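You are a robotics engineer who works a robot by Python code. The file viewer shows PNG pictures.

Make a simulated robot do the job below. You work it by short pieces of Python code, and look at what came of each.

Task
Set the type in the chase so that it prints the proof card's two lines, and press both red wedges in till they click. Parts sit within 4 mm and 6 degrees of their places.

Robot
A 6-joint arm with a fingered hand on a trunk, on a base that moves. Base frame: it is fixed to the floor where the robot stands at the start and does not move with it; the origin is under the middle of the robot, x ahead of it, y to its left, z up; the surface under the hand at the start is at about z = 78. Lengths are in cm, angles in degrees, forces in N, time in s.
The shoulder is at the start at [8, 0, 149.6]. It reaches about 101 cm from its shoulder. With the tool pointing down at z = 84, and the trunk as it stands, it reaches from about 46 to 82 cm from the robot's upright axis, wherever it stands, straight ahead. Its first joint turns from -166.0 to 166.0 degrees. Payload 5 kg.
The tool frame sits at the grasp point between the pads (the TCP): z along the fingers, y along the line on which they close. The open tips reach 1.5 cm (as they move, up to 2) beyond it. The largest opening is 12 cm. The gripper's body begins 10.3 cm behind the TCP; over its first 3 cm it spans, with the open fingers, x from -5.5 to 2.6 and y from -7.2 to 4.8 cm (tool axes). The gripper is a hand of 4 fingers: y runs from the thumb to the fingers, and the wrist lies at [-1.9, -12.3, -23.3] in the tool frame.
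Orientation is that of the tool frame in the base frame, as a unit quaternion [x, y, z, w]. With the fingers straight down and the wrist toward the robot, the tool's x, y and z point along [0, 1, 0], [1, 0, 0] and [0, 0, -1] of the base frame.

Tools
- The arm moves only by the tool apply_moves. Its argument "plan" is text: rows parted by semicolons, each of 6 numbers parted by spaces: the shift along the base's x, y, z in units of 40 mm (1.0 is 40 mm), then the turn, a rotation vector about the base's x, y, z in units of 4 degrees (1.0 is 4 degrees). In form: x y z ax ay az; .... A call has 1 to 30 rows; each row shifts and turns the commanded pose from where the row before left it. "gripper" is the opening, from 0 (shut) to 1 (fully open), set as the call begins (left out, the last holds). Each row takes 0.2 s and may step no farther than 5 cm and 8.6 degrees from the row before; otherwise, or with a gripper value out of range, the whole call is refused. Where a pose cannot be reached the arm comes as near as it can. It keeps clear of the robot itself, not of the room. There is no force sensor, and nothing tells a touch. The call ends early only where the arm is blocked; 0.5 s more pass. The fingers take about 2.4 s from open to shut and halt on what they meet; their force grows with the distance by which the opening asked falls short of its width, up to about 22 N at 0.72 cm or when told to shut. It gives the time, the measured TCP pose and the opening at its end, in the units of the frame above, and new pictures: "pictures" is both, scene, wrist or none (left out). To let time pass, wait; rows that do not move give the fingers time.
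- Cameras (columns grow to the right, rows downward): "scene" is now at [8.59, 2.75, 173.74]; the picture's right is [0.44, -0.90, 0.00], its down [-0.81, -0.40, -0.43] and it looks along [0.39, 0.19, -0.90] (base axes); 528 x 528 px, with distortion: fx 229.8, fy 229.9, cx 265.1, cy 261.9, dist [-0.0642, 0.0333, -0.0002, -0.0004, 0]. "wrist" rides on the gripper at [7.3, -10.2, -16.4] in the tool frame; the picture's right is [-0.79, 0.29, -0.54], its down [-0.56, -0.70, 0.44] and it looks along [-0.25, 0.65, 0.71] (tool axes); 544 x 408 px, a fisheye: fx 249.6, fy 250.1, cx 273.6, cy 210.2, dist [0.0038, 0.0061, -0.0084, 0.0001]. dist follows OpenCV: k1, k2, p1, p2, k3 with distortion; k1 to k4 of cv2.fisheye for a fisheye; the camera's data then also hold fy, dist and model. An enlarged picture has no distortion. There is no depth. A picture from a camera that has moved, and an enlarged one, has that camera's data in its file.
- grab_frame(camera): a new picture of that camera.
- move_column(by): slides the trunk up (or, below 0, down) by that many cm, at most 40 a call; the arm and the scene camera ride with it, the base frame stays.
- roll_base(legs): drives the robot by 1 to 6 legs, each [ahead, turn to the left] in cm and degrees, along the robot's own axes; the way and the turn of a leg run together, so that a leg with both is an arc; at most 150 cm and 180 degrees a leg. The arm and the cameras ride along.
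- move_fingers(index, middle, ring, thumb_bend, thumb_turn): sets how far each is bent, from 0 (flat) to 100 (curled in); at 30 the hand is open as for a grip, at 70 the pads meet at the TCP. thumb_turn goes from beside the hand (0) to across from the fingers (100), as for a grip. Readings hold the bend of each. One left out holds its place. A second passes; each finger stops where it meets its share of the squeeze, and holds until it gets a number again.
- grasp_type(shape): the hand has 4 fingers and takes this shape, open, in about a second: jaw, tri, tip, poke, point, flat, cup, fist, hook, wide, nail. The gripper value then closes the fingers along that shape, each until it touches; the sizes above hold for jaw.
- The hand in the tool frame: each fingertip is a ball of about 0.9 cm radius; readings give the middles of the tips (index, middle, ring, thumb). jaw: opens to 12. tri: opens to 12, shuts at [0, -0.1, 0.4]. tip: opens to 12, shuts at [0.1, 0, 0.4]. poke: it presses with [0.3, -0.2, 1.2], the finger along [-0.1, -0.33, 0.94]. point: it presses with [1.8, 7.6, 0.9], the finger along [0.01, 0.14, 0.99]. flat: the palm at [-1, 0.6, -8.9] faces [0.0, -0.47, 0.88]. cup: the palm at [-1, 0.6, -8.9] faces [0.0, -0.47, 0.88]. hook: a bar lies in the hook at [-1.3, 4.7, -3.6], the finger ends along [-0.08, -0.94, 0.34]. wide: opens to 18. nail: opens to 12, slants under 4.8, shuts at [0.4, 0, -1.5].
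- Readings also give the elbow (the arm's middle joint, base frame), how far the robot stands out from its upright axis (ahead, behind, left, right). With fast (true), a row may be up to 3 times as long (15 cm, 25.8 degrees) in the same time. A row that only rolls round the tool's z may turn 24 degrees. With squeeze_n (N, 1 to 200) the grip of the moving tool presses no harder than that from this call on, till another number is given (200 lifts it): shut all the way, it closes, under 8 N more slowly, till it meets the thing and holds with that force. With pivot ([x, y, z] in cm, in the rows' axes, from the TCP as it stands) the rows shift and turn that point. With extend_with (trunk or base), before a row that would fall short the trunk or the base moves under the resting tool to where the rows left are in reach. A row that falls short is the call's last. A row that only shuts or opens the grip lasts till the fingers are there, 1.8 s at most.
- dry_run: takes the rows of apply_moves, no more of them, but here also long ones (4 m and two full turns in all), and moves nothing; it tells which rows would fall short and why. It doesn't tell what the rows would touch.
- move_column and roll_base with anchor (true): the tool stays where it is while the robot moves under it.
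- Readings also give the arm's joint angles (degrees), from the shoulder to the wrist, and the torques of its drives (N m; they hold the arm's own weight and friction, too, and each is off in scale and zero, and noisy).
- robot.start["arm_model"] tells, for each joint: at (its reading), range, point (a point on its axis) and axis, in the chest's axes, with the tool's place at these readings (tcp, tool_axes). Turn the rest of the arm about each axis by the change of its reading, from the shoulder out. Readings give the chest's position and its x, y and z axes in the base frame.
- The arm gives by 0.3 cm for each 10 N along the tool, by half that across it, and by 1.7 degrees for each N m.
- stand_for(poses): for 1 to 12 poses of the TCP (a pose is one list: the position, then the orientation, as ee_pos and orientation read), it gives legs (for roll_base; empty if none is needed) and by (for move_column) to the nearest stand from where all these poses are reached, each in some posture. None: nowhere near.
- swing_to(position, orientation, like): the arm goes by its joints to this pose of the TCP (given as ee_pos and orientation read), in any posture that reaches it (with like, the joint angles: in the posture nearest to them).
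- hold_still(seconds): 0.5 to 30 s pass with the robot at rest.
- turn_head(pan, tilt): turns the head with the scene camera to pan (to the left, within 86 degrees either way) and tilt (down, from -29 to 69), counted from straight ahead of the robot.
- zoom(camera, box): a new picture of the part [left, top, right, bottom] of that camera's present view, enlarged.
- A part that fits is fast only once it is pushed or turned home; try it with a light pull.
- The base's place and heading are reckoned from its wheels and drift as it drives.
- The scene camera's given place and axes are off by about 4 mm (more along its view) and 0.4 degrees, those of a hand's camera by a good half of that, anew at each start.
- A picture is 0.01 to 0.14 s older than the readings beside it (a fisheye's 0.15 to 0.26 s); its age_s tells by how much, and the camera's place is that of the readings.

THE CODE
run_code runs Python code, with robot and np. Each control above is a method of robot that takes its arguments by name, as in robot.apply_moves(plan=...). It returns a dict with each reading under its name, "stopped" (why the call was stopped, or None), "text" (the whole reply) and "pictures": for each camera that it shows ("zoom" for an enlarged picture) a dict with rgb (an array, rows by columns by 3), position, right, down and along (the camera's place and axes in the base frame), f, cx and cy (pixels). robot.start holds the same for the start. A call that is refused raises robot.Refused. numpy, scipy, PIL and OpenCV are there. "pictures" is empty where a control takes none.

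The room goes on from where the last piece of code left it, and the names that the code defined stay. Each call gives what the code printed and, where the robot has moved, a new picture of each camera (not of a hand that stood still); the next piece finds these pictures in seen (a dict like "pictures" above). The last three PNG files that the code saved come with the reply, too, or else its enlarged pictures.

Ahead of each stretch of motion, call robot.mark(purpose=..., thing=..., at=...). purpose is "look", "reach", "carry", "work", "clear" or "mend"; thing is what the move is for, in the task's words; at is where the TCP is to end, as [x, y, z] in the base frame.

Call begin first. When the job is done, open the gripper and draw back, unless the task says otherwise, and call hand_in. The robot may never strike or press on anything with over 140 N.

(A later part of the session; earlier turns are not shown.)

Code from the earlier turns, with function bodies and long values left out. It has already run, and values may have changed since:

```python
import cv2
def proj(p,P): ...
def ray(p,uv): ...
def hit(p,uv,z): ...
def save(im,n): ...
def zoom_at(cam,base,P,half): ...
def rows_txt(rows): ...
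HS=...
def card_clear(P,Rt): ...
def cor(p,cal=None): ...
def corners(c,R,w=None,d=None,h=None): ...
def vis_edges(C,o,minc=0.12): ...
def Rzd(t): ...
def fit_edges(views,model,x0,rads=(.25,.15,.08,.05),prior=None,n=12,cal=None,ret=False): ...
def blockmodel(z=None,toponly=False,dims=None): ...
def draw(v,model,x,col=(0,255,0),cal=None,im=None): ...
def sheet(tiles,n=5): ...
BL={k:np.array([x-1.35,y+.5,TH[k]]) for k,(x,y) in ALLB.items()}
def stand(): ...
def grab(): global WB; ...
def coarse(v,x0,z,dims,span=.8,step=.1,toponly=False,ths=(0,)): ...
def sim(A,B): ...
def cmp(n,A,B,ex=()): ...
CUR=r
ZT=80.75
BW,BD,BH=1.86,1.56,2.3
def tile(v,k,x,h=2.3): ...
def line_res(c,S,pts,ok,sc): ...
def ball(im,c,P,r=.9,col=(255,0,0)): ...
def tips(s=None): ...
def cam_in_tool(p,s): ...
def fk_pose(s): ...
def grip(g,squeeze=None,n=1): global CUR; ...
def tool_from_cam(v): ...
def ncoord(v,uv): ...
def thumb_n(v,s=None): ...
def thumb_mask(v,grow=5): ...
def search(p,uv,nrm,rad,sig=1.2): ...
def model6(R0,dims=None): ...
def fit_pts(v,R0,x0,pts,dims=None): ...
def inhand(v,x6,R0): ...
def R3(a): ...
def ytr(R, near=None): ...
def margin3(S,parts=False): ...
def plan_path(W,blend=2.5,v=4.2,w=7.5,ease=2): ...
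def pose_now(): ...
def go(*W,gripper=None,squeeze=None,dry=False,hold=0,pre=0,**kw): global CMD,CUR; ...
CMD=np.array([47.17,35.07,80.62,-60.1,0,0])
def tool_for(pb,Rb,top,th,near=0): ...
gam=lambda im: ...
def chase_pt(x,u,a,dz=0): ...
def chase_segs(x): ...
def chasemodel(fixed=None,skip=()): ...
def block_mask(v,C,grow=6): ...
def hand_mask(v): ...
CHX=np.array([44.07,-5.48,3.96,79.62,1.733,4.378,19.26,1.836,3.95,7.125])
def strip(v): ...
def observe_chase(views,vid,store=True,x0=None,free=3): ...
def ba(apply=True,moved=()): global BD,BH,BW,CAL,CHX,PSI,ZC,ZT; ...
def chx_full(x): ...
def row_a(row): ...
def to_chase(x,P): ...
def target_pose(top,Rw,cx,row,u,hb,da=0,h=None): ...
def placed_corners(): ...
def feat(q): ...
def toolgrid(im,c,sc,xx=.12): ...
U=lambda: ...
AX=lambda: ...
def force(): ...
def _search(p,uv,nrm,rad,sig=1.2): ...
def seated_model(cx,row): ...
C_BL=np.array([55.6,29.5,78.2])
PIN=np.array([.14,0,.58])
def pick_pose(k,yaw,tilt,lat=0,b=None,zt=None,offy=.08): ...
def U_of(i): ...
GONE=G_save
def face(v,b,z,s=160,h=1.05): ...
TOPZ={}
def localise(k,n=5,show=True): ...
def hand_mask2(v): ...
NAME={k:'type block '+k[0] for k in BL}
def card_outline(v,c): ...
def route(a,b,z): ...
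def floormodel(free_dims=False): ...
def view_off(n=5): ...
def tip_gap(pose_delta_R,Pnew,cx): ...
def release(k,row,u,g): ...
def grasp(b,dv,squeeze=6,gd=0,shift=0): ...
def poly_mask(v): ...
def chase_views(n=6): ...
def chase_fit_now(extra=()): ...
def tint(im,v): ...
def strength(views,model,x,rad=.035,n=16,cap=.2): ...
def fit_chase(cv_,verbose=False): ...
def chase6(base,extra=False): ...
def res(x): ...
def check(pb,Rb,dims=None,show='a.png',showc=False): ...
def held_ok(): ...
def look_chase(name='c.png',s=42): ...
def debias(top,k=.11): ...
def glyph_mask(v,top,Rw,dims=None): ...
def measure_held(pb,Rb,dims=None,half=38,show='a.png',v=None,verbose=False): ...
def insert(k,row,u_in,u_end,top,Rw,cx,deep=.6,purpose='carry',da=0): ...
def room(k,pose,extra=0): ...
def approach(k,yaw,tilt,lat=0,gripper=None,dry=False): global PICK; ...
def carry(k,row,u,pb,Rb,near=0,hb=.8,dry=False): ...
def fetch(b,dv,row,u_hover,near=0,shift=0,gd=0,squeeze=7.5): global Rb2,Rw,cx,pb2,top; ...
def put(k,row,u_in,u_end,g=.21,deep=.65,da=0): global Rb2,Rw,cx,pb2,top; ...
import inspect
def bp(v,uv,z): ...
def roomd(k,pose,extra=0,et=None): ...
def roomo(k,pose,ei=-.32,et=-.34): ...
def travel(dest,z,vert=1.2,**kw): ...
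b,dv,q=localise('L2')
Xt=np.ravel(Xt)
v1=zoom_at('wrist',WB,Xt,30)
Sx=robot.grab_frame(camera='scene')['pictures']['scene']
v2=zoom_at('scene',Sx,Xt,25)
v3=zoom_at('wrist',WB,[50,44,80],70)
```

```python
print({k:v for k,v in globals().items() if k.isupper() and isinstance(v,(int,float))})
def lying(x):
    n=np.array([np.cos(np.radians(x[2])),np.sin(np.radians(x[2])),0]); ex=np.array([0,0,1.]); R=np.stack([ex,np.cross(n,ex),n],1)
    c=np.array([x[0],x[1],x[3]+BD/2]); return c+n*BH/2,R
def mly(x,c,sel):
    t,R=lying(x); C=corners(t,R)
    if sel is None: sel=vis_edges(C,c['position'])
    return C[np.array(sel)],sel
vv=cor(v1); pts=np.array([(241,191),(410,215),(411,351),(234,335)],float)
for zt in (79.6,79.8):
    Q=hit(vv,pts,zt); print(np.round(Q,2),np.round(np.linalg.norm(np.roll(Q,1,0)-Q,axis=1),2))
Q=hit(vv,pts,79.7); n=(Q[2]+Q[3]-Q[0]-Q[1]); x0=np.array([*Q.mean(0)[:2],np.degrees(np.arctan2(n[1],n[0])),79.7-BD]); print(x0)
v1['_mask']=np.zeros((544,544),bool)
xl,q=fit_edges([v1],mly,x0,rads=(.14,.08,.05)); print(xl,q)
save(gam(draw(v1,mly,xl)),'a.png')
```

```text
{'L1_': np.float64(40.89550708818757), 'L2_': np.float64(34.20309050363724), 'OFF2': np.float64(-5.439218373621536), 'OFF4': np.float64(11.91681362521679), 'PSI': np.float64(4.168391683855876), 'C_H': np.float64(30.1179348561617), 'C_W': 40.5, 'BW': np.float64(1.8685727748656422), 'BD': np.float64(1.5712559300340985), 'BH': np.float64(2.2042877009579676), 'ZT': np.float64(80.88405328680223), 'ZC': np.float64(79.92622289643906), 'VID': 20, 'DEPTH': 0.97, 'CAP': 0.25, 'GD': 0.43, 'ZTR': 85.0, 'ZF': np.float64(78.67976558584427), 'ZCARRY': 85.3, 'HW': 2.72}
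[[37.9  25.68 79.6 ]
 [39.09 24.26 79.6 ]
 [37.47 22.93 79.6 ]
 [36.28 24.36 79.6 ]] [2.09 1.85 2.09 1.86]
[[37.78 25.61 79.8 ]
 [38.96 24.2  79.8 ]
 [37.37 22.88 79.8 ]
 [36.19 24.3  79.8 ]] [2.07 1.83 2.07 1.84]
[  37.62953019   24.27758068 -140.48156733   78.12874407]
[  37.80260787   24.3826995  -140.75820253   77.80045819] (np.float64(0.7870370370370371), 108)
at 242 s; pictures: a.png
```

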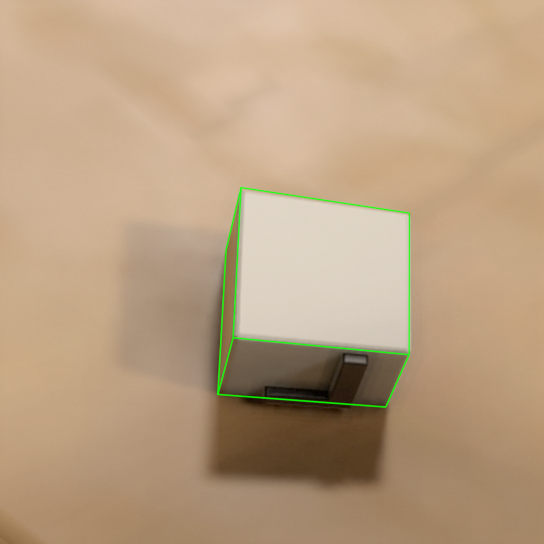

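```python
print(stand()); print(np.round(R3([0,30,0])[0],2))
cL=np.array([37.75,24.35,78.85])
for yaw in (-50.7,129.3):
    print('yaw',yaw)
    for t in (-60,-45,-30,-15,0,15,30,45,60):
        row=[]
        for ro in (-15,0,15):
            R=R3([yaw,t,ro])[0]; p=np.r_[cL-R@PIN,yaw,t,ro]; ms,qq=margin3(p[None],True); row.append((int(ms.min()),int(ms.argmin())))
        R=R3([yaw,t,0])[0]; n=np.array([np.cos(np.radians(-140.7)),np.sin(np.radians(-140.7)),0])
        print(t,'lean to glyph %.0f'%np.degrees(np.arcsin(-R[:,2]@n)),row)
```

```text
(0.15, 37.69, np.float64(15.728975588426245), 149.5)
[[ 0.    1.    0.  ]
 [ 0.87  0.    0.5 ]
 [ 0.5   0.   -0.87]]
yaw -50.7
-60 lean to glyph -60 [(23, 0), (17, 0), (12, 0)]
-45 lean to glyph -45 [(19, 3), (24, 0), (17, 0)]
-30 lean to glyph -30 [(0, 3), (15, 3), (24, 0)]
-15 lean to glyph -15 [(-15, 3), (-1, 3), (17, 3)]
0 lean to glyph 0 [(-25, 3), (-9, 3), (9, 3)]
15 lean to glyph 15 [(-22, 3), (-6, 3), (10, 3)]
30 lean to glyph 30 [(-5, 3), (7, 3), (17, 3)]
45 lean to glyph 45 [(13, 3), (21, 3), (24, 3)]
60 lean to glyph 60 [(25, 3), (28, 3), (27, 3)]
yaw 129.3
-60 lean to glyph 60 [(-6, 2), (0, 0), (4, 0)]
-45 lean to glyph 45 [(-2, 0), (-1, 0), (4, 1)]
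-30 lean to glyph 30 [(-4, 0), (-6, 1), (-7, 1)]
-15 lean to glyph 15 [(-5, 0), (-2, 0), (5, 1)]
0 lean to glyph 0 [(-3, 0), (-2, 0), (4, 0)]
15 lean to glyph -15 [(1, 0), (-2, 0), (2, 0)]
30 lean to glyph -30 [(-9, 2), (0, 0), (0, 0)]
45 lean to glyph -45 [(-24, 2), (-7, 2), (3, 0)]
60 lean to glyph -60 [(-41, 2), (-28, 2), (-15, 2)]
at 242 s; pictures: none, as the robot has not moved
```

```python
res_=[]
for x in (38,40,42,44):
  for y in (20,22,24,26,28):
    for yaw in (-50,-40,-30,-20,-10,0):
        R=R3([yaw,-45,0])[0]; p=np.r_[np.array([x,y,79.4])-R@PIN,yaw,-45,0]
        p2=np.array([x,y,80.4,yaw+90,-5,0.]); p3=np.array([x,y,84,yaw+45,-25,0.])
        P=np.array([p,p2,p3]); m=margin3(P); c=card_clear(P[:,:3],R3(P[:,3:]))
        res_.append((x,y,yaw,*np.round(m),*np.round(c,1)))
res_=np.array(res_); sc=np.minimum(res_[:,3:6].min(1),res_[:,6:].min(1)*3)
for i in np.argsort(-sc)[:25]: print(res_[i])
```

```text
[ 44.   20.  -20.   18.   18.   14.    5.6   8.8   9. ]
[ 42.   20.  -20.   11.   16.   12.    7.3  10.5  10.8]
[ 44.   20.  -30.   31.   22.   10.    5.3   8.4   8.9]
[ 44.   22.  -20.   18.   18.   10.    5.8   9.    9.2]
[ 44.   20.  -10.    8.   14.   19.    6.1   9.1   9.2]
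[ 42.   20.  -30.   23.   21.    7.    7.   10.1  10.6]
[ 42.   22.  -20.   11.   17.    7.    7.5  10.7  11. ]
[ 44.   20.  -40.   38.   27.    7.    5.    8.2   8.8]
[ 44.   22.  -10.    7.   14.   15.    6.3   9.3   9.4]
[ 44.   20.  -50.   31.   33.    6.    4.8   8.    8.7]
[ 44.   24.  -10.    6.   15.   11.    6.5   9.5   9.6]
[ 44.   26.  -10.    7.   15.    6.    6.7   9.7   9.8]
[ 44.   24.  -20.   19.   19.    5.    6.    9.2   9.4]
[ 44.   22.  -30.   31.   23.    5.    5.5   8.6   9.1]
[ 40.   20.  -30.   16.   19.    5.    8.7  11.8  12.4]
[ 38.   20.  -30.    8.   18.    4.   10.5  13.5  14.2]
[ 40.   20.  -20.    4.   15.   10.    9.1  12.2  12.6]
[ 40.   22.  -20.    3.   15.    6.    9.3  12.4  12.8]
[ 44.   22.  -40.   35.   28.    3.    5.2   8.4   9. ]
[ 42.   24.  -20.   11.   18.    3.    7.7  10.9  11.2]
[ 42.   20.  -40.   37.   26.    3.    6.7   9.9  10.5]
[ 44.   22.  -50.   28.   34.    2.    5.    8.2   8.9]
[ 42.   22.  -30.   23.   22.    2.    7.2  10.3  10.8]
[ 44.   28.  -10.    8.   16.    2.    7.    9.9  10. ]
[ 44.   26.  -20.   19.   20.    1.    6.2   9.4   9.6]
at 242 s; pictures: none, as the robot has not moved
```

```python
ZTAB=78.0
def ly_pose(x,tilt=45,dz=0,offy=-.1):
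    t,Rl=lying(x); pin=t-Rl[:,2]*.85+Rl[:,0]*(BD/2-.48)+[0,0,dz]; yaw=x[2]+90; R=R3([yaw,tilt,0])[0]
    return np.r_[pin-R@(PIN+[0,offy,0]),yaw,tilt,0]
xl0=np.array([37.72,24.33,-140.7,ZTAB]); Hh=ly_pose(xl0,dz=2.4); G=ly_pose(xl0); print(np.round(Hh,2),np.round(G,2))
def lowest(p): 
    X=p[:3]+HS[:,:3]@R3(p[3:])[0].T; h=X[:,2]-HS[:,3]; return np.round(np.sort(h)[:5],2),np.argsort(h)[:5]
print(lowest(G))
for via in ([40,15,85,-15,20,0],[40,16,85,-15,25,0],[39.5,15,85,-12,25,0],[39,14,85,-8,22,0]):
    S=go(via,Hh,blend=[(5,5)],dry=True,hold=2); print(np.round(margin3(S)))
```

```text
[ 37.19  23.77  81.8  -50.7   45.     0.  ] [ 37.19  23.77  79.4  -50.7   45.     0.  ]
(array([77.98, 78.06, 78.61, 78.77, 79.33]), array([7, 0, 8, 1, 9]))
rows 14 margin 22 card 12.4 every row is in reach
[28. 29. 29. 29. 28. 27. 26. 25. 23. 22. 22. 22.]
rows 14 margin 22 card 12.4 every row is in reach
[28. 29. 29. 29. 29. 28. 26. 25. 24. 23. 22. 22.]
rows 14 margin 22 card 12.5 every row is in reach
[28. 29. 30. 30. 29. 28. 27. 26. 24. 23. 22. 22.]
rows 14 margin 22 card 12.6 every row is in reach
[29. 29. 30. 30. 29. 28. 27. 26. 25. 23. 22. 22.]
at 242 s; pictures: scene, wrist
```

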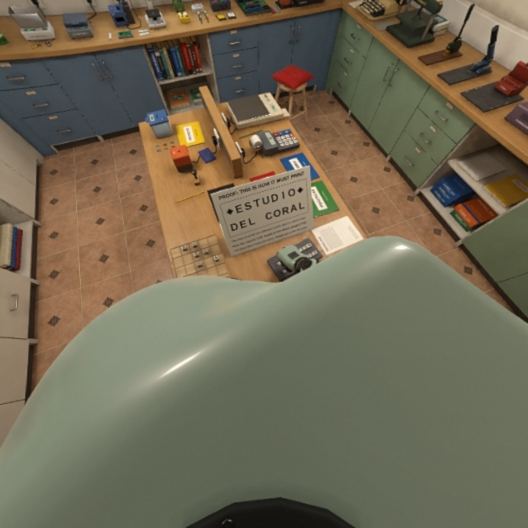

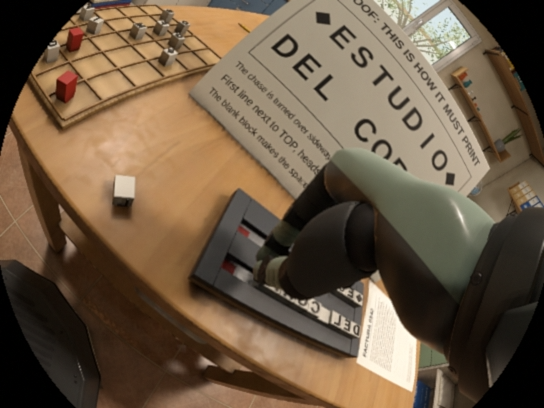

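```python
def chase_clear(S,first=0):
    S=np.asarray(S).reshape(-1,6); out=[]
    for p in S:
        X=to_chase(CHX,p[:3]+HS[first:,:3]@R3(p[3:])[0].T); d=9
        for c,h in (([9.6,-2.1,-1],[11.8,5.5,1]),([9.6,-2.2,.7],[9.7,3.1,.8])):
            d=min(d,(np.linalg.norm(np.maximum(np.abs(X-c)-h,0),axis=1)-HS[first:,3]).min())
        out.append(d)
    return np.round(out,1)
via=[39,14,85.3,-8,18,0]; via2=[38,22,84.8,-42,42,0]
S=go(via,via2,Hh,blend=[(3,4),(4,3)],dry=True,hold=2,w=8.2); print(chase_clear(S),chase_clear(G))
assert chase_clear(S).min()>.5
robot.mark(purpose='mend',thing=NAME['L2'],at=Hh[:3].tolist())
go(via,via2,Hh,blend=[(3,4),(4,3)],hold=2,w=8.2,gripper=.235)
grab(); v2=zoom_at('wrist',WB,[37.72,24.33,78.8],38); v2['_mask']=hand_mask2(v2)
xl2,q=fit_edges([v2],mly,xl0,rads=(.25,.14,.08,.05)); print(xl2,q)
xl3,q=fit_edges([v1,v2],mly,xl2,rads=(.25,.14,.08,.05)); print(xl3,q)
save(gam(draw(v2,mly,xl2)),'a.png')
```

```text
rows 13 margin 22 card 12.6 every row is in reach
[0.8 1.2 1.7 2.  2.6 3.5 4.2 4.5 3.6 3.3 2.6] [0.7]
t 244.9 rows 13 margin 22 card 12.6 at [ 37.5   23.72  81.85 -49.97  45.23  -0.61] err [ 0.31 -0.05  0.05  0.73  0.23 -0.61] w 2.82 tips [0.17, 2.32, 0.46] [0.0, -2.52, 0.41] 
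[27.47560089 27.49922512 39.22005234 97.04378357] (np.float64(nan), 0)
[27.47560089 27.49922512 39.22005234 97.04378357] (np.float64(nan), 0)
at 245 s; pictures: scene, wrist, a.png
```

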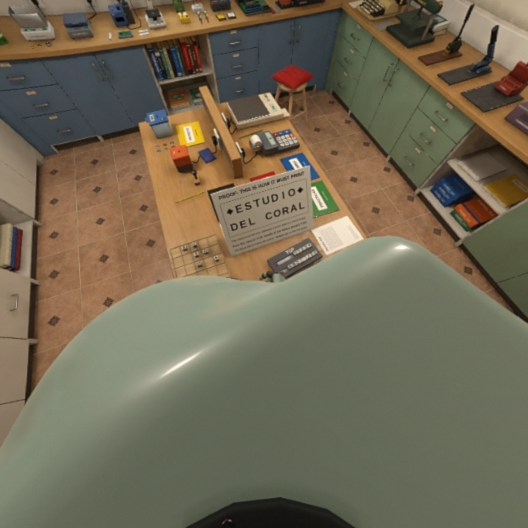

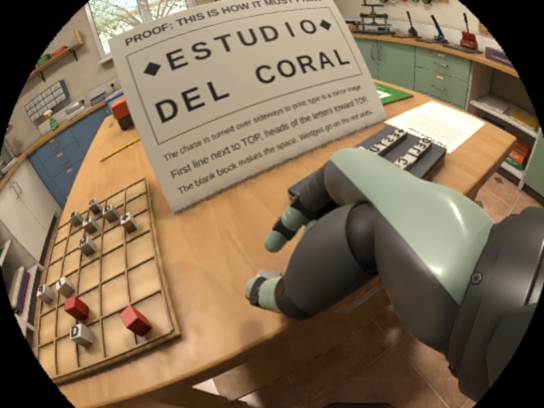

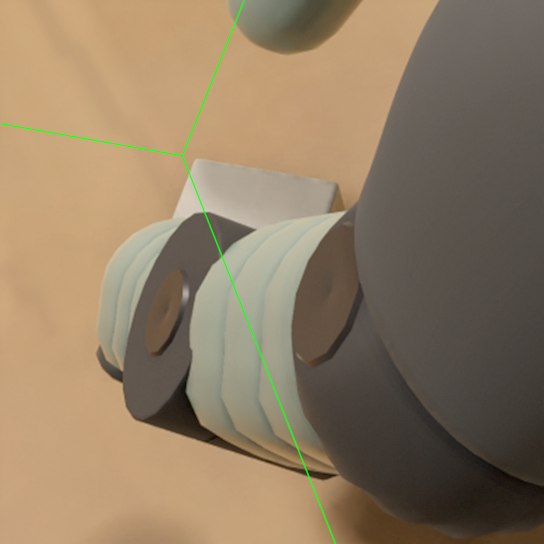

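```python
def tri2(obs):
    A=np.zeros((3,3)); b_=np.zeros(3)
    for v,uv in obs:
        c=cor(v); d=np.ravel(ray(c,np.array([uv],float))); d/=np.linalg.norm(d); M=np.eye(3)-np.outer(d,d); A+=M; b_+=M@np.array(c['position'])
    X=np.linalg.solve(A,b_); return X,[np.round(proj(cor(v),X)-uv,1) for v,uv in obs]
print(tri2([(v1,(410,214)),(v2,(195,158))])); print(tri2([(v1,(411,352)),(v2,(338,183))]))
t_,R_=lying(xl0); print(np.round(corners(t_,R_),2))
v2['_mask']=thumb_mask(v2)
im=gam(draw(v2,mly,xl0)); save(cv2.resize(im,None,fx=1.4,fy=1.4),'a.png'); P,R=tool_from_cam(WB); print(P,CMD,pose_now())
for z in (79.4,79.57,79.7): Q=hit(cor(v2),np.array([(195,158),(338,183)],float),z); print(np.round(Q,2),np.linalg.norm(Q[0]-Q[1]))
```

```text
(array([39.33999955, 24.35343791, 79.42049179]), [array([ 4.8, -6.8]), array([5.1, 6. ])])
(array([37.67408954, 22.97919386, 79.42029559]), [array([ 4.7, -6.6]), array([5. , 5.6])])
[[36.28 24.35 79.57]
 [37.46 22.91 79.57]
 [37.46 22.91 78.  ]
 [36.28 24.35 78.  ]
 [37.98 25.75 79.57]
 [39.16 24.31 79.57]
 [39.16 24.31 78.  ]
 [37.98 25.75 78.  ]]
[37.61536073 23.81347706 81.9385519 ] [ 37.19424392  23.77044799  81.80238291 -50.7         45.           0.        ] [ 37.5         23.72        81.85       -49.9707326   45.2334686   -0.60961564]
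[[39.49 24.36 79.4 ]
 [37.81 22.98 79.4 ]] 2.176230566421522
[[39.37 24.38 79.57]
 [37.7  23.02 79.57]] 2.157192508181968
[[39.28 24.41 79.7 ]
 [37.62 23.05 79.7 ]] 2.1426339930576024
at 245 s; pictures: a.png
```

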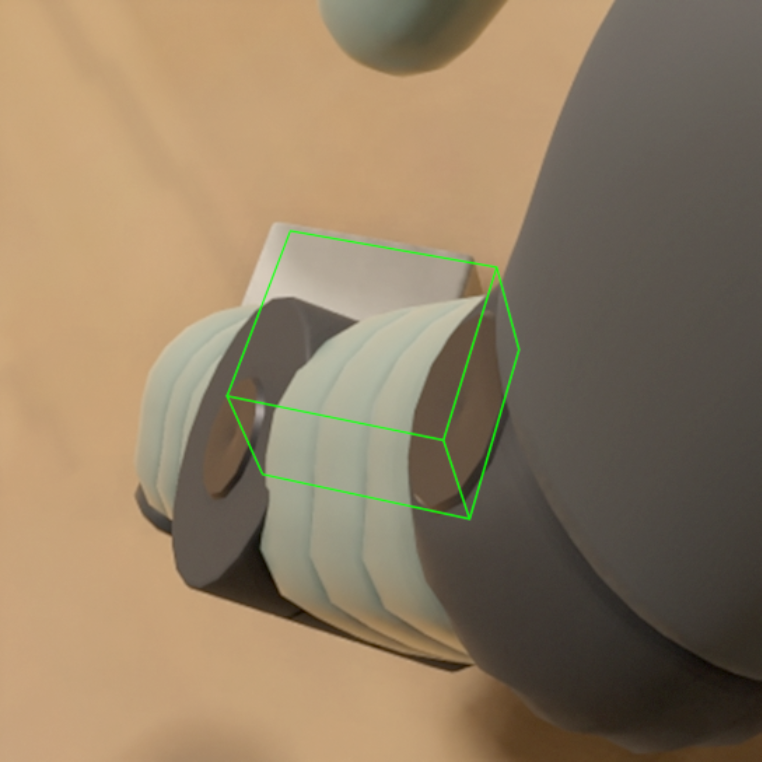

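```python
print(C_BL)
def view_offset(names):
    P,R=tool_from_cam(WB); vs=[]
    for j in names:
        v=zoom_at('wrist',WB,[*BL[j][:2],80],35); v['_mask']=hand_mask2(v); v['blk']=j; vs.append(v)
    def m(x,c,sel):
        b=BL[c['blk']]; q=P+Rzd(x[3])@(np.array([b[0],b[1],ZT])-P)+x[:3]; C=corners(q,Rzd(b[2]+x[3]))
        if sel is None: sel=vis_edges(C,c['position'])
        return C[np.array(sel)],sel
    off,q=fit_edges(vs,m,np.zeros(4),rads=(.3,.22,.14,.08,.05),prior=lambda x:np.array([x[2]*.15,x[3]*.1]))
    save(sheet([cv2.resize(gam(draw(v,m,off)),(300,300)) for v in vs],3),'b.png'); return off,q
print(view_offset(['D2','d1','M','I','G']))
try:
    cx_,q,cv_=chase_fit_now([]); print(np.round(cx_[:4]-CHX[:4],2),q)
    save(sheet([cv2.resize(tint(gam(draw(v,chasemodel(cx_),cx_)),v),(400,400)) for v in cv_],3),'a.png')
except Exception as e: print('ERR',e)
# table height from the fallen block in the first view, frame tied to the chase
print(xl)
```

```text
[55.6 29.5 78.2]
(array([ 0.13926475,  0.07870523,  0.05676816, -0.04422458]), (np.float64(0.7020872865275142), 527))
[0.03 0.03 0.06 0.16] (np.float64(0.975609756097561), 82)
[  37.80260787   24.3826995  -140.75820253   77.80045819]
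at 245 s; pictures: b.png, a.png
```

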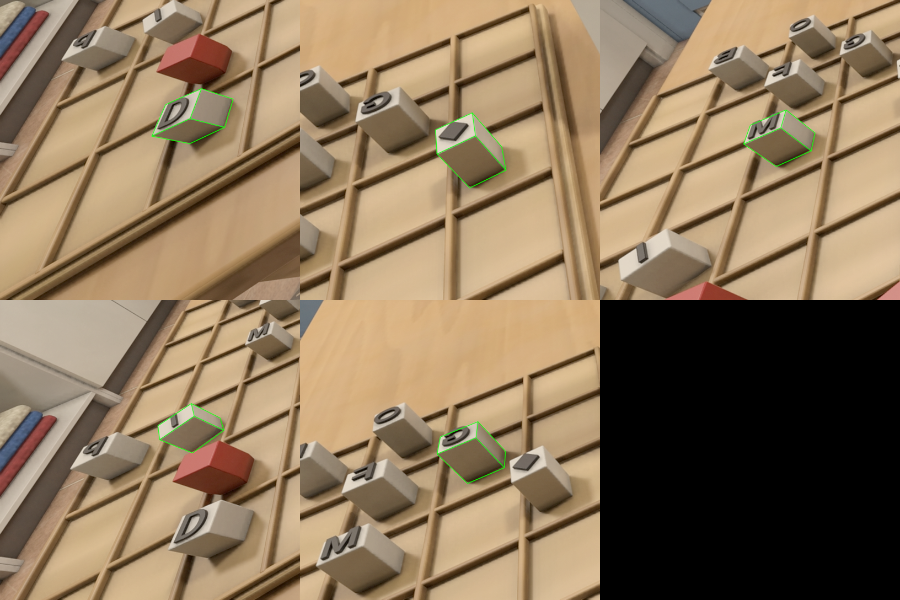

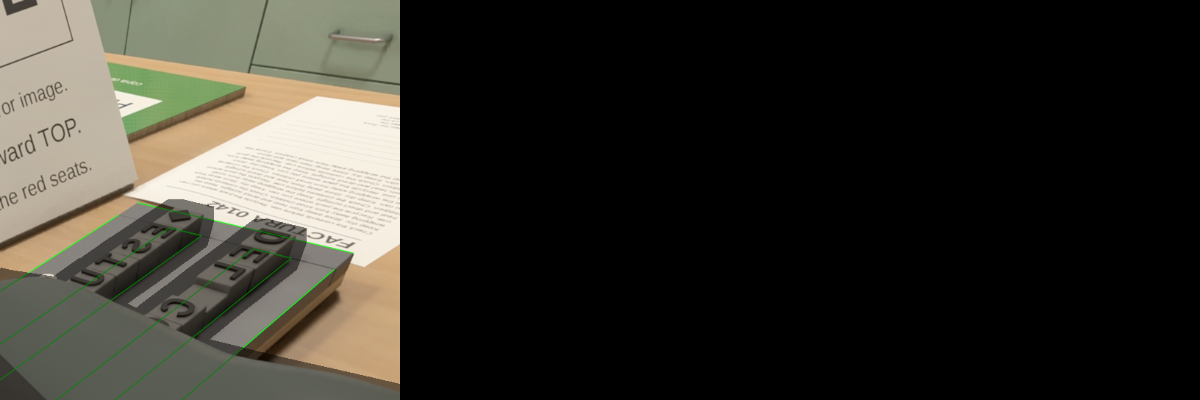

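```python
ZTAB=77.88; xl0=np.array([37.88,24.35,-140.6,ZTAB]); ti,tt=CUR['fingertips'][0],CUR['fingertips'][3]
G=ly_pose(xl0,offy=(ti[1]+tt[1])/2); G[:3]-=[.32,-.02,.05]; print(G,lowest(G))
robot.mark(purpose='mend',thing=NAME['L2'],at=G[:3].tolist())
mid=G.copy(); mid[2]=CMD[2]-.45
go(mid,G,v=.8,ease=0,blend=.2,hold=2); print(force())
grab(); v2=zoom_at('wrist',WB,[37.88,24.35,78.8],38); v2['_mask']=thumb_mask(v2)
xl2,q=fit_edges([v2],mly,xl0,rads=(.2,.14,.08,.05),prior=lambda x:np.array([(x[3]-ZTAB)*1.,(x[2]+140.6)*.05])); print(xl2,q)
P,R=tool_from_cam(WB); t_,R_=lying(xl2); print('pinch in block',np.round((P+R@PIN-t_)@R_,2))
save(cv2.resize(gam(draw(v2,mly,xl2)),None,fx=1.3,fy=1.3),'a.png')
```

```text
[ 37.03522132  23.80953123  79.23238291 -50.6         45.           0.        ] (array([77.81, 77.89, 78.44, 78.6 , 79.16]), array([7, 0, 8, 1, 9]))
t 246.2 rows 6 margin 22 card 14.9 at [ 37.33  23.71  79.35 -50.31  45.3   -0.35] err [ 0.29 -0.1   0.12  0.29  0.3  -0.35] w 2.88 tips [0.17, 2.32, 0.46] [0.19, -2.45, 0.44] 
[8.2 1.2]
[  38.01814393   24.27880686 -140.36762616   77.80836656] (np.float64(0.7613636363636364), 88)
pinch in block [ 0.66  0.01 -0.68]
at 246 s; pictures: scene, wrist, a.png
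```

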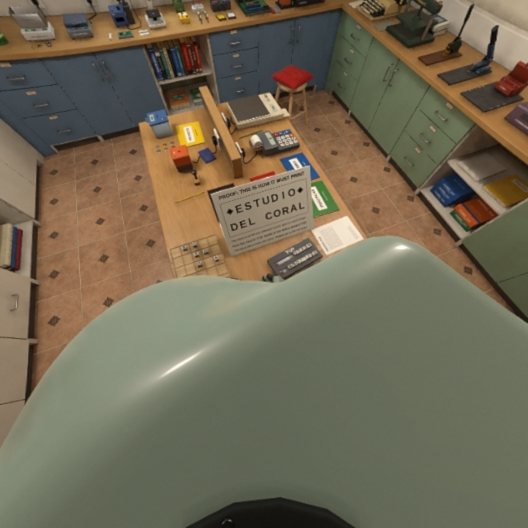

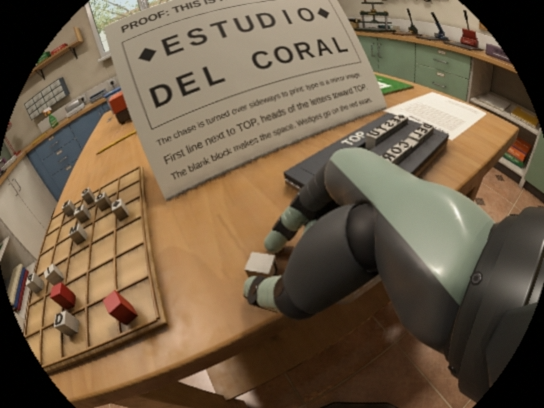

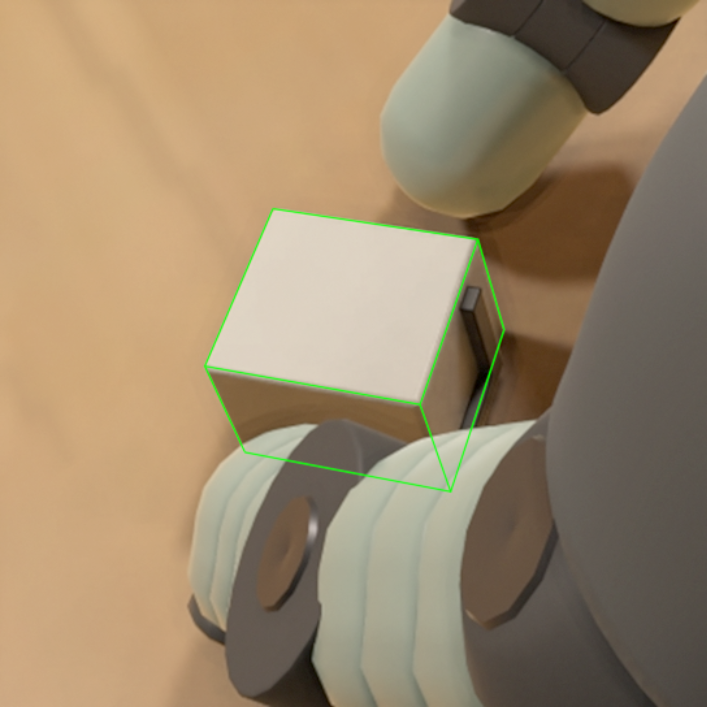

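```python
print('P',P,'cmd',CMD[:3]); off,q=view_offset(['D2','d1','M','I','G']); print(off,q,'true tool',P-off[:3])
print('v1 tool',tool_from_cam(v1)[0])
x_free,q=fit_edges([v2],mly,xl2,rads=(.1,.08,.05)); print('free',x_free,q)
x_2,q=fit_edges([v1,v2],mly,xl2,rads=(.3,.2,.14,.08)); print('both',x_2,q)
for xx in (x_free,x_2):
    t_,R_=lying(xx); print([np.round((P+R@np.array(CUR['fingertips'][i])-t_)@R_,2) for i in (0,3)])
print(CUR['fingertips'])
vz=zoom_at('wrist',WB,P+R@[0,-2.5,1.2],34); save(cv2.resize(gam(vz['rgb']),None,fx=1.3,fy=1.3),'a.png')
Sx=robot.grab_frame(camera='scene')['pictures']['scene']; vs_=zoom_at('scene',Sx,[37,18,80],35); save(vs_['rgb'],'c.png')
```

```text
P [37.29484134 23.69021087 79.56326222] cmd [37.03522132 23.80953123 79.23238291]
[ 0.02942853  0.02533327  0.09035864 -0.06711736] (np.float64(0.6173076923076923), 520) true tool [37.26541281 23.66487761 79.47290359]
v1 tool [38.45106592 10.78017434 83.33091142]
free [  38.04401898   24.27348403 -140.28654856   77.77537025] (np.float64(0.8117647058823529), 85)
both [  37.72177158   24.35120185 -140.90983674   78.18791947] (np.float64(0.5574712643678161), 174)
[array([ 0.81, -2.29, -0.59]), array([ 0.81,  2.48, -0.61])]
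[array([ 0.4 , -2.56, -0.82]), array([ 0.4 ,  2.21, -0.78])]
[[0.17, 2.32, 0.46], [-1.13, -0.51, -5.52], [-3.32, -0.82, -6.57], [0.19, -2.45, 0.44]]
at 246 s; pictures: b.png, a.png, c.png
```

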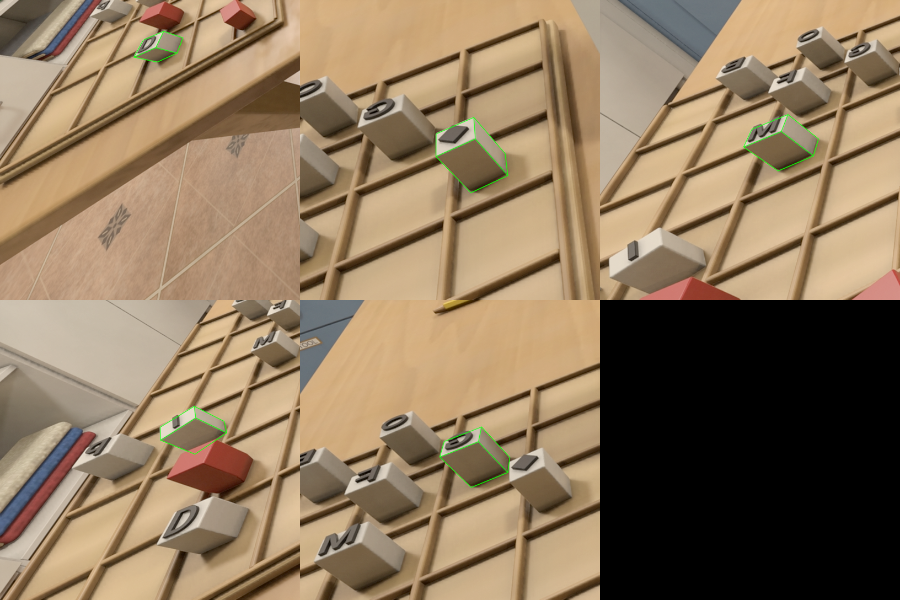

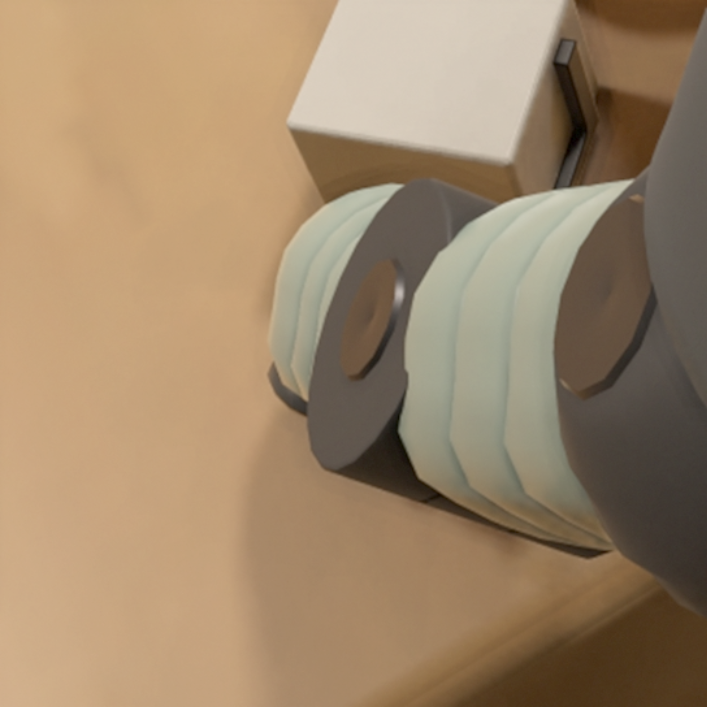

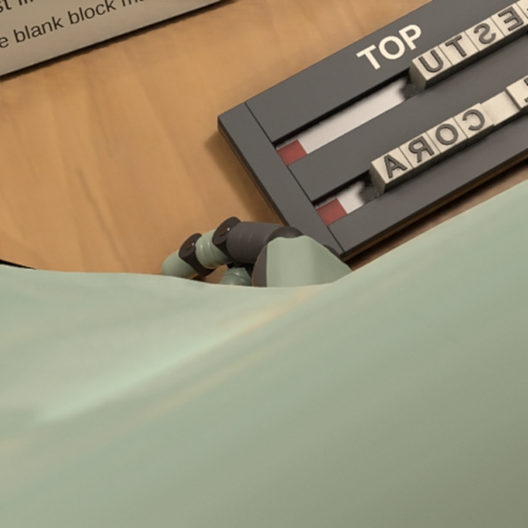

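```python
ZTAB=78.18
A=CMD.copy(); A[2]+=.15; A[:3]+=.12*R3(CMD[3:])[0][:,1]*-1
robot.mark(purpose='mend',thing=NAME['L2'],at=A[:3].tolist())
go(A,v=.5,ease=0); grip(0,9); print(force())
grab(); P,R=tool_from_cam(WB); t_,R_=lying(x_2); pb=R.T@(t_-P); Rb=R.T@R_; ti,tt=np.array(CUR['fingertips'][0]),np.array(CUR['fingertips'][3]); pb[1]=(ti[1]+tt[1])/2
pb2,Rb2,top,Rw,hv=measure_held(pb,Rb,(BW,BD,BH),show='a.png')
print([np.round((t-pb2)@Rb2,2) for t in (ti,tt)])
```

```text
t 246.8 rows 1 margin 22 card 15.0 at [ 37.38  23.97  79.5  -50.31  45.3   -0.35] err [ 0.42  0.07  0.12  0.29  0.3  -0.35] w 3.04 tips [0.17, 2.32, 0.46] [0.01, -2.4, 0.36] 
t 248.3 at [ 37.34  23.98  79.48 -50.38  45.16  -0.28] w 1.63 tips [0.19, 1.51, 0.55] [0.14, -1.86, 0.27] 
[ 5.1 -3.7]
held: in tool [-0.71 -0.16  0.18] change [-0.08  0.02 -0.04] [-1.6 -2.9 -0.4] q 0.91/123 s 53 off -0.03 | top [36.72 23.7  78.94] up [-45.  -35.4] th 64.5
[array([ 0.39, -1.65, -0.91]), array([ 0.6 ,  1.71, -0.6 ])]
at 248 s; pictures: scene, wrist, a.png
```

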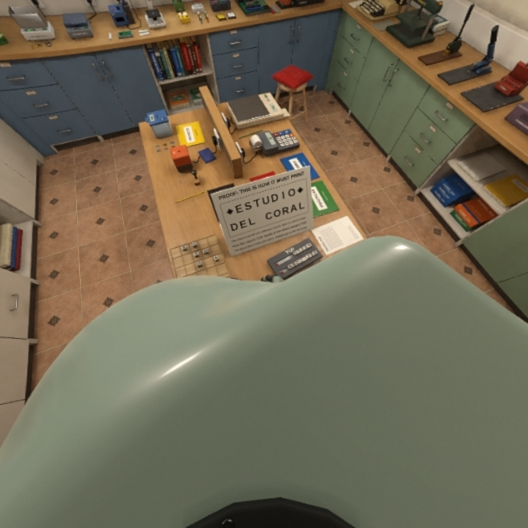

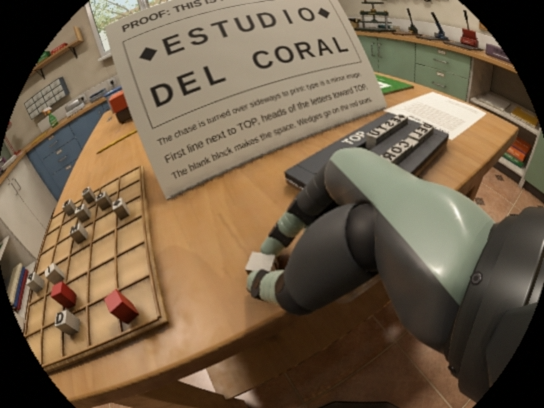

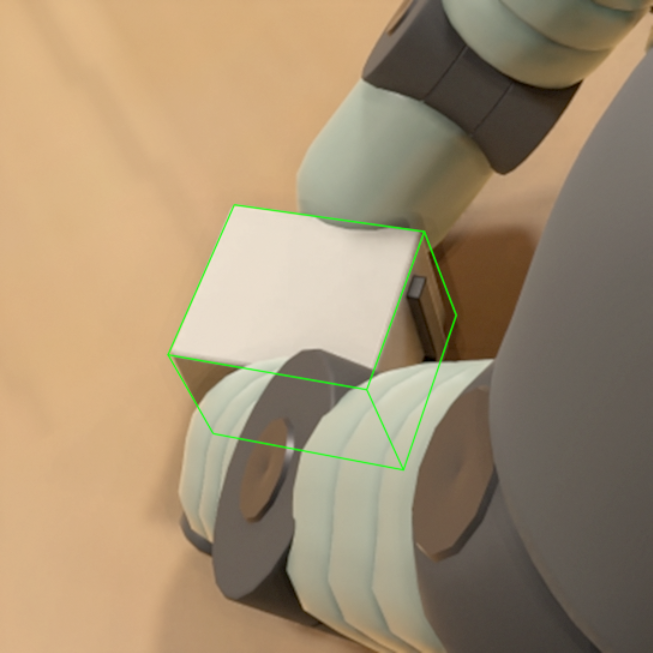

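```python
pbL,RbL=pb.copy(),Rb.copy()
pbL=(pb+pb2)/2
Hs=tool_for(pbL,RbL,np.array([44,21.5,ZTAB+BH+1.0]),65,-25); print(np.round(Hs,2),lowest(Hs))
up=CMD.copy(); up[2]+=1.8
best=[]
for vx in (42,43,44,45):
  for vy in (19,20,21):
    for vyaw in (-30,-20,-10):
      for vt in (20,10,0):
        for vr in (0,8):
          via=[vx,vy,81.8,vyaw,vt,vr]; S=plan_path([CMD,up,via,Hs],blend=[(1,2),(3,3)],w=7,v=2.5)
          best.append((round(float(margin3(S).min()),1),len(S),vx,vy,vyaw,vt,vr))
best.sort(key=lambda r:-min(r[0],8)+.5*r[1]); print(best[:12])
```

```text
[ 44.4   21.99  81.05 -24.39 -44.88   0.48] (array([79.64, 79.7 , 80.12, 80.27, 80.86]), array([7, 0, 1, 8, 9]))
[(9.8, 16, 42, 19, -30, 20, 0), (9.4, 16, 42, 19, -30, 10, 0), (14.6, 16, 42, 19, -30, 10, 8), (8.7, 16, 42, 19, -30, 0, 0), (14.9, 16, 42, 19, -30, 0, 8), (8.7, 16, 42, 20, -30, 20, 0), (13.2, 16, 42, 20, -30, 20, 8), (8.1, 16, 42, 20, -30, 10, 0), (13.3, 16, 42, 20, -30, 10, 8), (13.1, 16, 42, 20, -30, 0, 8), (12.3, 16, 42, 21, -30, 20, 8), (12.2, 16, 42, 21, -30, 10, 8)]
at 248 s; pictures: none, as the robot has not moved
```

```python
via=[42,20.3,81.8,-30,10,5]
kw=dict(blend=[(1,2),(3,3)],w=7,v=2.5,hold=2)
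S=go(up,via,Hs,dry=True,**kw); print(chase_clear(S),[lowest(s)[0][0] for s in S]); assert chase_clear(S).min()>.6
robot.mark(purpose='mend',thing=NAME['L2'],at=Hs[:3].tolist())
go(up,via,Hs,**kw); grab()
pb2,Rb2,top,Rw,hv=measure_held(pbL,RbL,(BW,BD,BH),show='a.png')
ti,tt=np.array(CUR['fingertips'][0]),np.array(CUR['fingertips'][3]); print([np.round((t-pb2)@Rb2,2) for t in (ti,tt)],force())
```

```text
rows 18 margin 11 card 6.0 every row is in reach
[1.4 2.2 2.4 2.5 3.  3.3 3.2 3.2 3.2 3.2 3.2 3.3 3.4 3.5 3.6 3.7] [np.float64(78.81), np.float64(79.67), np.float64(79.91), np.float64(79.96), np.float64(79.99), np.float64(79.99), np.float64(79.96), np.float64(79.93), np.float64(79.9), np.float64(79.86), np.float64(79.83), np.float64(79.79), np.float64(79.76), np.float64(79.71), np.float64(79.66), np.float64(79.64)]
t 252.1 rows 18 margin 11 card 6.0 at [ 44.71  21.98  81.02 -23.77 -44.84   0.63] err [ 0.31 -0.01 -0.03  0.61  0.04  0.15] w 1.69 tips [0.19, 1.51, 0.55] [0.14, -1.86, 0.27] 
held: in tool [-0.65 -0.12  0.02] change [ 0.02  0.04 -0.17] [ 0.7 -4.8 -2.3] q 0.92/116 s 47 off -0.02 | top [44.45 21.61 81.46] up [3.8 3.3] th 66.7
[array([ 0.28, -1.67, -0.89]), array([ 0.47,  1.71, -0.75])] [ 0.6 -4.9]
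at 252 s; pictures: scene, wrist, a.png
```

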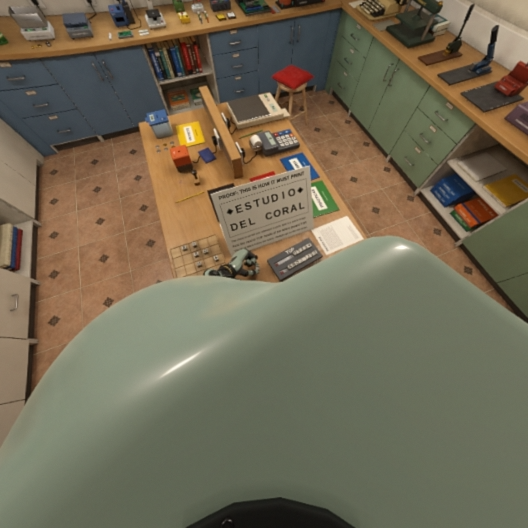

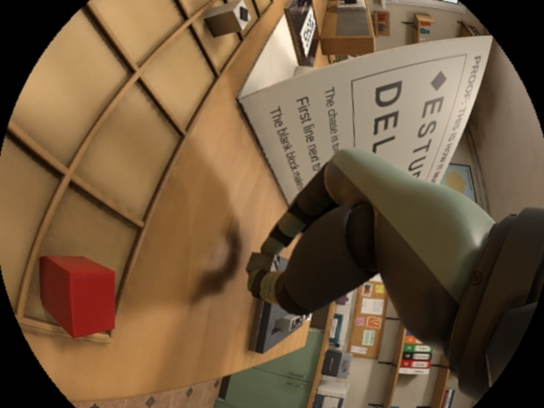

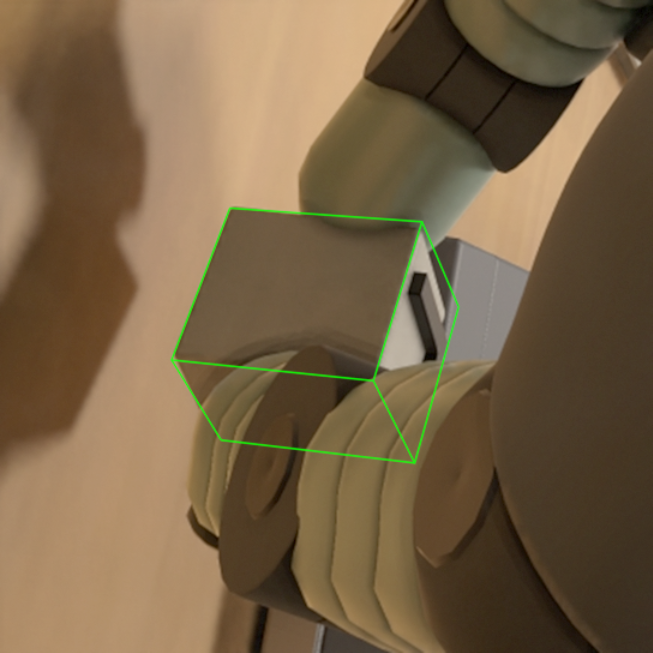

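```python
P,R=tool_from_cam(WB); print(P-CMD[:3])
A=CMD.copy(); A[2]-=.98; print(room('L2',A),lowest(A))
robot.mark(purpose='mend',thing=NAME['L2'],at=A[:3].tolist())
go(A,v=.4,ease=0,hold=1); print(force())
grip(.235); grab()
v=zoom_at('wrist',WB,[44.4,21.6,79.3],38); save(cv2.resize(gam(v['rgb']),None,fx=1.2,fy=1.2),'a.png')
v['_mask']=thumb_mask(v); mm=blockmodel(ZTAB+BH,False,None)
x,q=fit_edges([v],mm,np.array([44.4,21.6,66.]),rads=(.25,.14,.08,.05)); print(x,q); save(gam(draw(v,mm,x)),'b.png')
```

```text
[ 0.35085152  0.00660668 -0.0323556 ]
(3.22, 'W2') (array([78.66, 78.72, 79.14, 79.29, 79.88]), array([7, 0, 1, 8, 9]))
t 253.0 rows 4 margin 25 card 5.4 at [ 44.76  21.97  79.96 -23.73 -44.78   0.64] err [ 0.36 -0.02 -0.11  0.66  0.11  0.16] w 1.69 tips [0.19, 1.51, 0.55] [0.14, -1.86, 0.27] 
[ 1.3 -5. ]
t 254.7 at [ 44.75  21.97  79.99 -23.73 -44.78   0.64] w 2.88 tips [0.09, 2.27, 0.5] [0.0, -2.38, 0.26] 
[44.2533106  21.93039596 62.89000789] (np.float64(0.6705882352941176), 85)
at 255 s; pictures: scene, wrist, a.png, b.png
```

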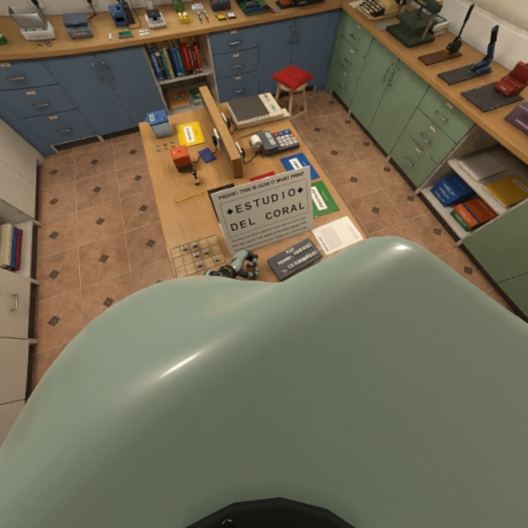

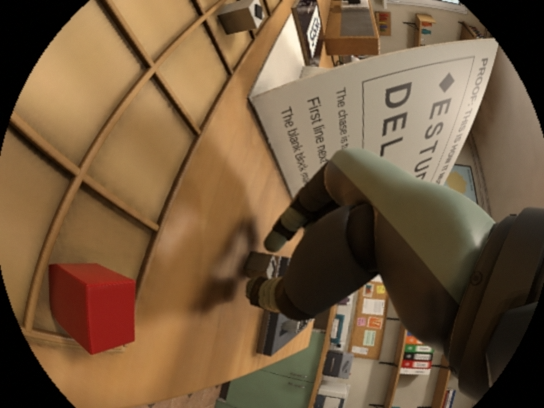

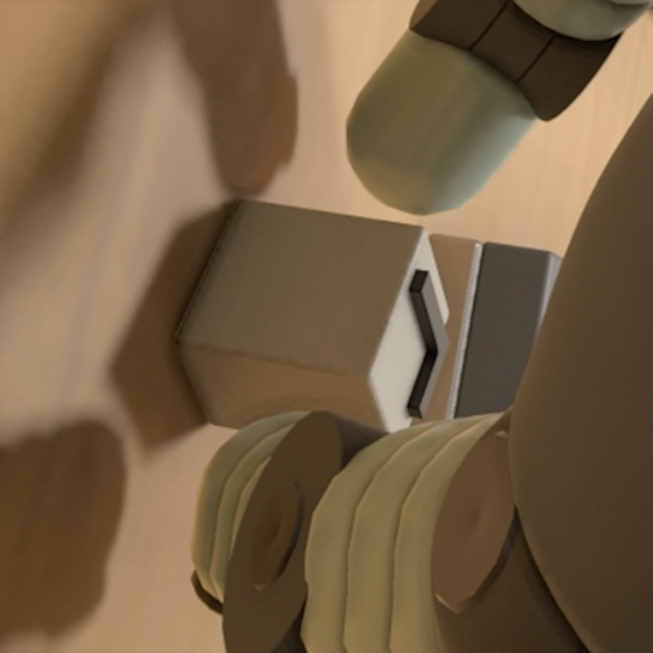

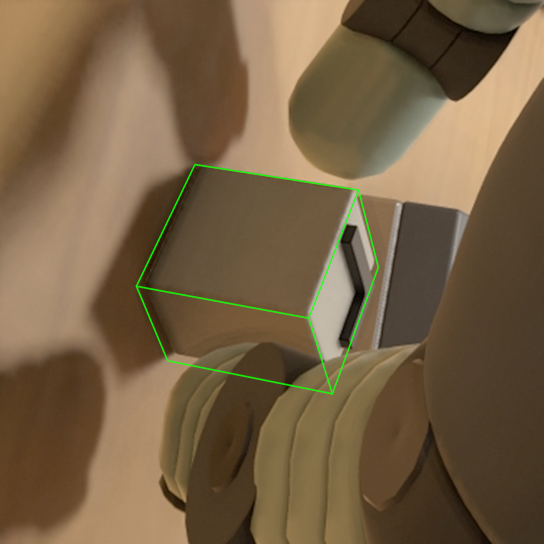

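```python
mm=blockmodel(None,False,(BW,BD,BH))
def mfree(x,c,sel):
    C=corners([x[0],x[1],x[3]],Rzd(x[2]))
    if sel is None: sel=vis_edges(C,c['position'])
    return C[np.array(sel)],sel
x4,q=fit_edges([v],mfree,np.array([44.4,21.6,66.,ZTAB+BH]),rads=(.12,.08,.05)); print(x4,q)
BL['L2']=np.array([44.35,21.6,65.]); TOPZ['L2']=ZTAB+BH; GONE.discard('L2')
PICK=dict(k='L2',dyaw=0,tilt=-4,lat=0); H=pick_pose('L2',65,-4,zt=TOPZ['L2'],offy=0); H[2]+=2.3
up=CMD.copy(); up[2]=82.9; mid=(up+H)/2; mid[2]=83.1; mid[1]-=.8; mid[3]+=8
kw=dict(blend=[(.6,.3),(1,1)],w=8.3,hold=2)
S=go(up,mid,H,dry=True,**kw); print(np.round(S,1)); print(chase_clear(S),np.round(margin3(S)))
```

```text
[44.25230878 21.97842695 60.27214661 80.54118093] (np.float64(0.8611111111111112), 72)
rows 17 margin -1 card 6.2 would fall short: row 5, 6, 7, 8, 9, 10, 11 (row 5: the arm would meet the robot's body; short by 0.1 cm and 4.0 degrees; another posture of the arm reaches the last pose; with extend_with the robot looks for a place from which the rows are in reach)
[[ 44.4  22.   81.4 -24.4 -44.9   0.5]
 [ 44.4  21.9  82.8 -20.4 -43.3   0.5]
 [ 44.4  21.8  82.9 -13.1 -40.5   0.4]
 [ 44.4  21.6  83.   -5.9 -37.7   0.4]
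 [ 44.4  21.5  83.    1.3 -34.9   0.4]
 [ 44.4  21.4  83.    8.5 -32.    0.3]
 [ 44.4  21.3  83.   15.7 -29.    0.3]
 [ 44.4  21.3  83.   22.7 -25.8   0.3]
 [ 44.4  21.2  83.   29.7 -22.4   0.2]
 [ 44.4  21.3  83.   36.7 -19.    0.2]
 [ 44.4  21.3  83.   43.6 -15.5   0.1]
 [ 44.4  21.4  82.9  50.5 -11.9   0.1]
 [ 44.4  21.4  82.9  57.3  -8.2   0. ]
 [ 44.4  21.5  82.9  62.6  -5.3   0. ]
 [ 44.4  21.6  82.8  65.   -4.    0. ]]
[3.8 4.3 4.5 4.7 4.8 4.5 4.2 4.  3.7 3.6 3.4 3.3 3.2 3.2 3.2] [24. 16.  7.  1. -1.  0.  5. 10. 17. 23. 28. 30. 23. 19. 17.]
at 255 s; pictures: scene, wrist
```

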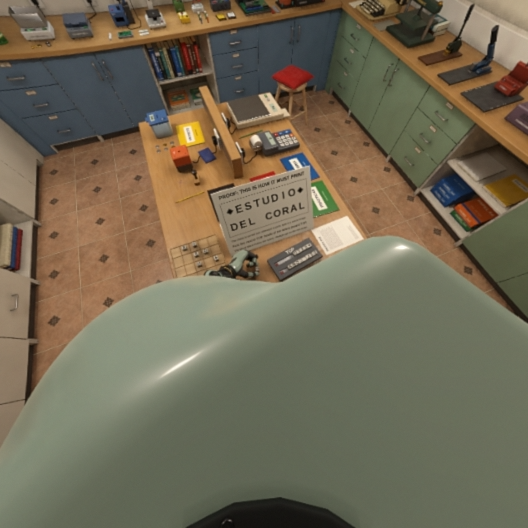

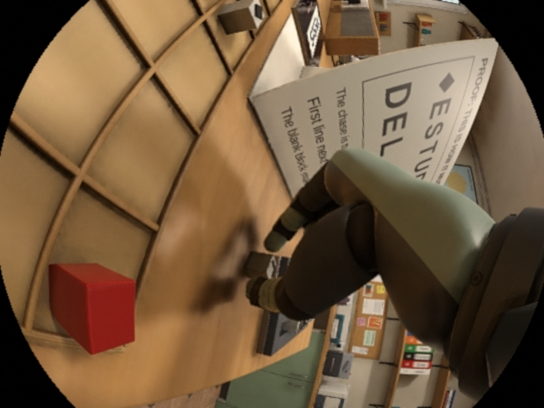

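```python
BL['L2']=np.array([44.3,21.8,62.]); H=pick_pose('L2',62,-2,zt=TOPZ['L2'],offy=0); H[2]+=2.3; PICK['tilt']=-2
best=[]
for dx in (0,1,2):
  for dy in (0,-1,-2):
    for my,mt in ((0,-32),(5,-25),(10,-20),(10,-30),(15,-20)):
      for mr in (0,5,10):
        mid=np.array([44.4+dx,21.8+dy,83.2,my,mt,mr]); S=plan_path([CMD,up,mid,H],blend=[(.6,.3),(1,1)],w=8.3)
        best.append((min(margin3(S).min(),8)-.3*(dx-dy)-.1*mr-.5*len(S),margin3(S).min(),mid))
best.sort(key=lambda r:-r[0]); mid=best[0][2]; print(best[0])
S=go(up,mid,H,dry=True,**kw); print(chase_clear(S),[lowest(s)[0][0] for s in S])
txt=robot.dry_run(plan=rows_txt([[0]*6]))['text']
```

```text
(-0.09999999999999964, np.float64(8.915141000358197), array([ 46.4,  21.8,  83.2,   5. , -25. ,   5. ]))
rows 16 margin 9 card 6.2 every row is in reach
[3.8 4.4 4.7 5.  5.3 5.  4.8 4.5 4.2 4.  3.8 3.6 3.5 3.4] [np.float64(80.12), np.float64(81.52), np.float64(81.56), np.float64(81.57), np.float64(81.56), np.float64(81.54), np.float64(81.52), np.float64(81.49), np.float64(81.46), np.float64(81.43), np.float64(81.4), np.float64(81.33), np.float64(81.27), np.float64(81.24)]
at 255 s; pictures: scene, wrist
```

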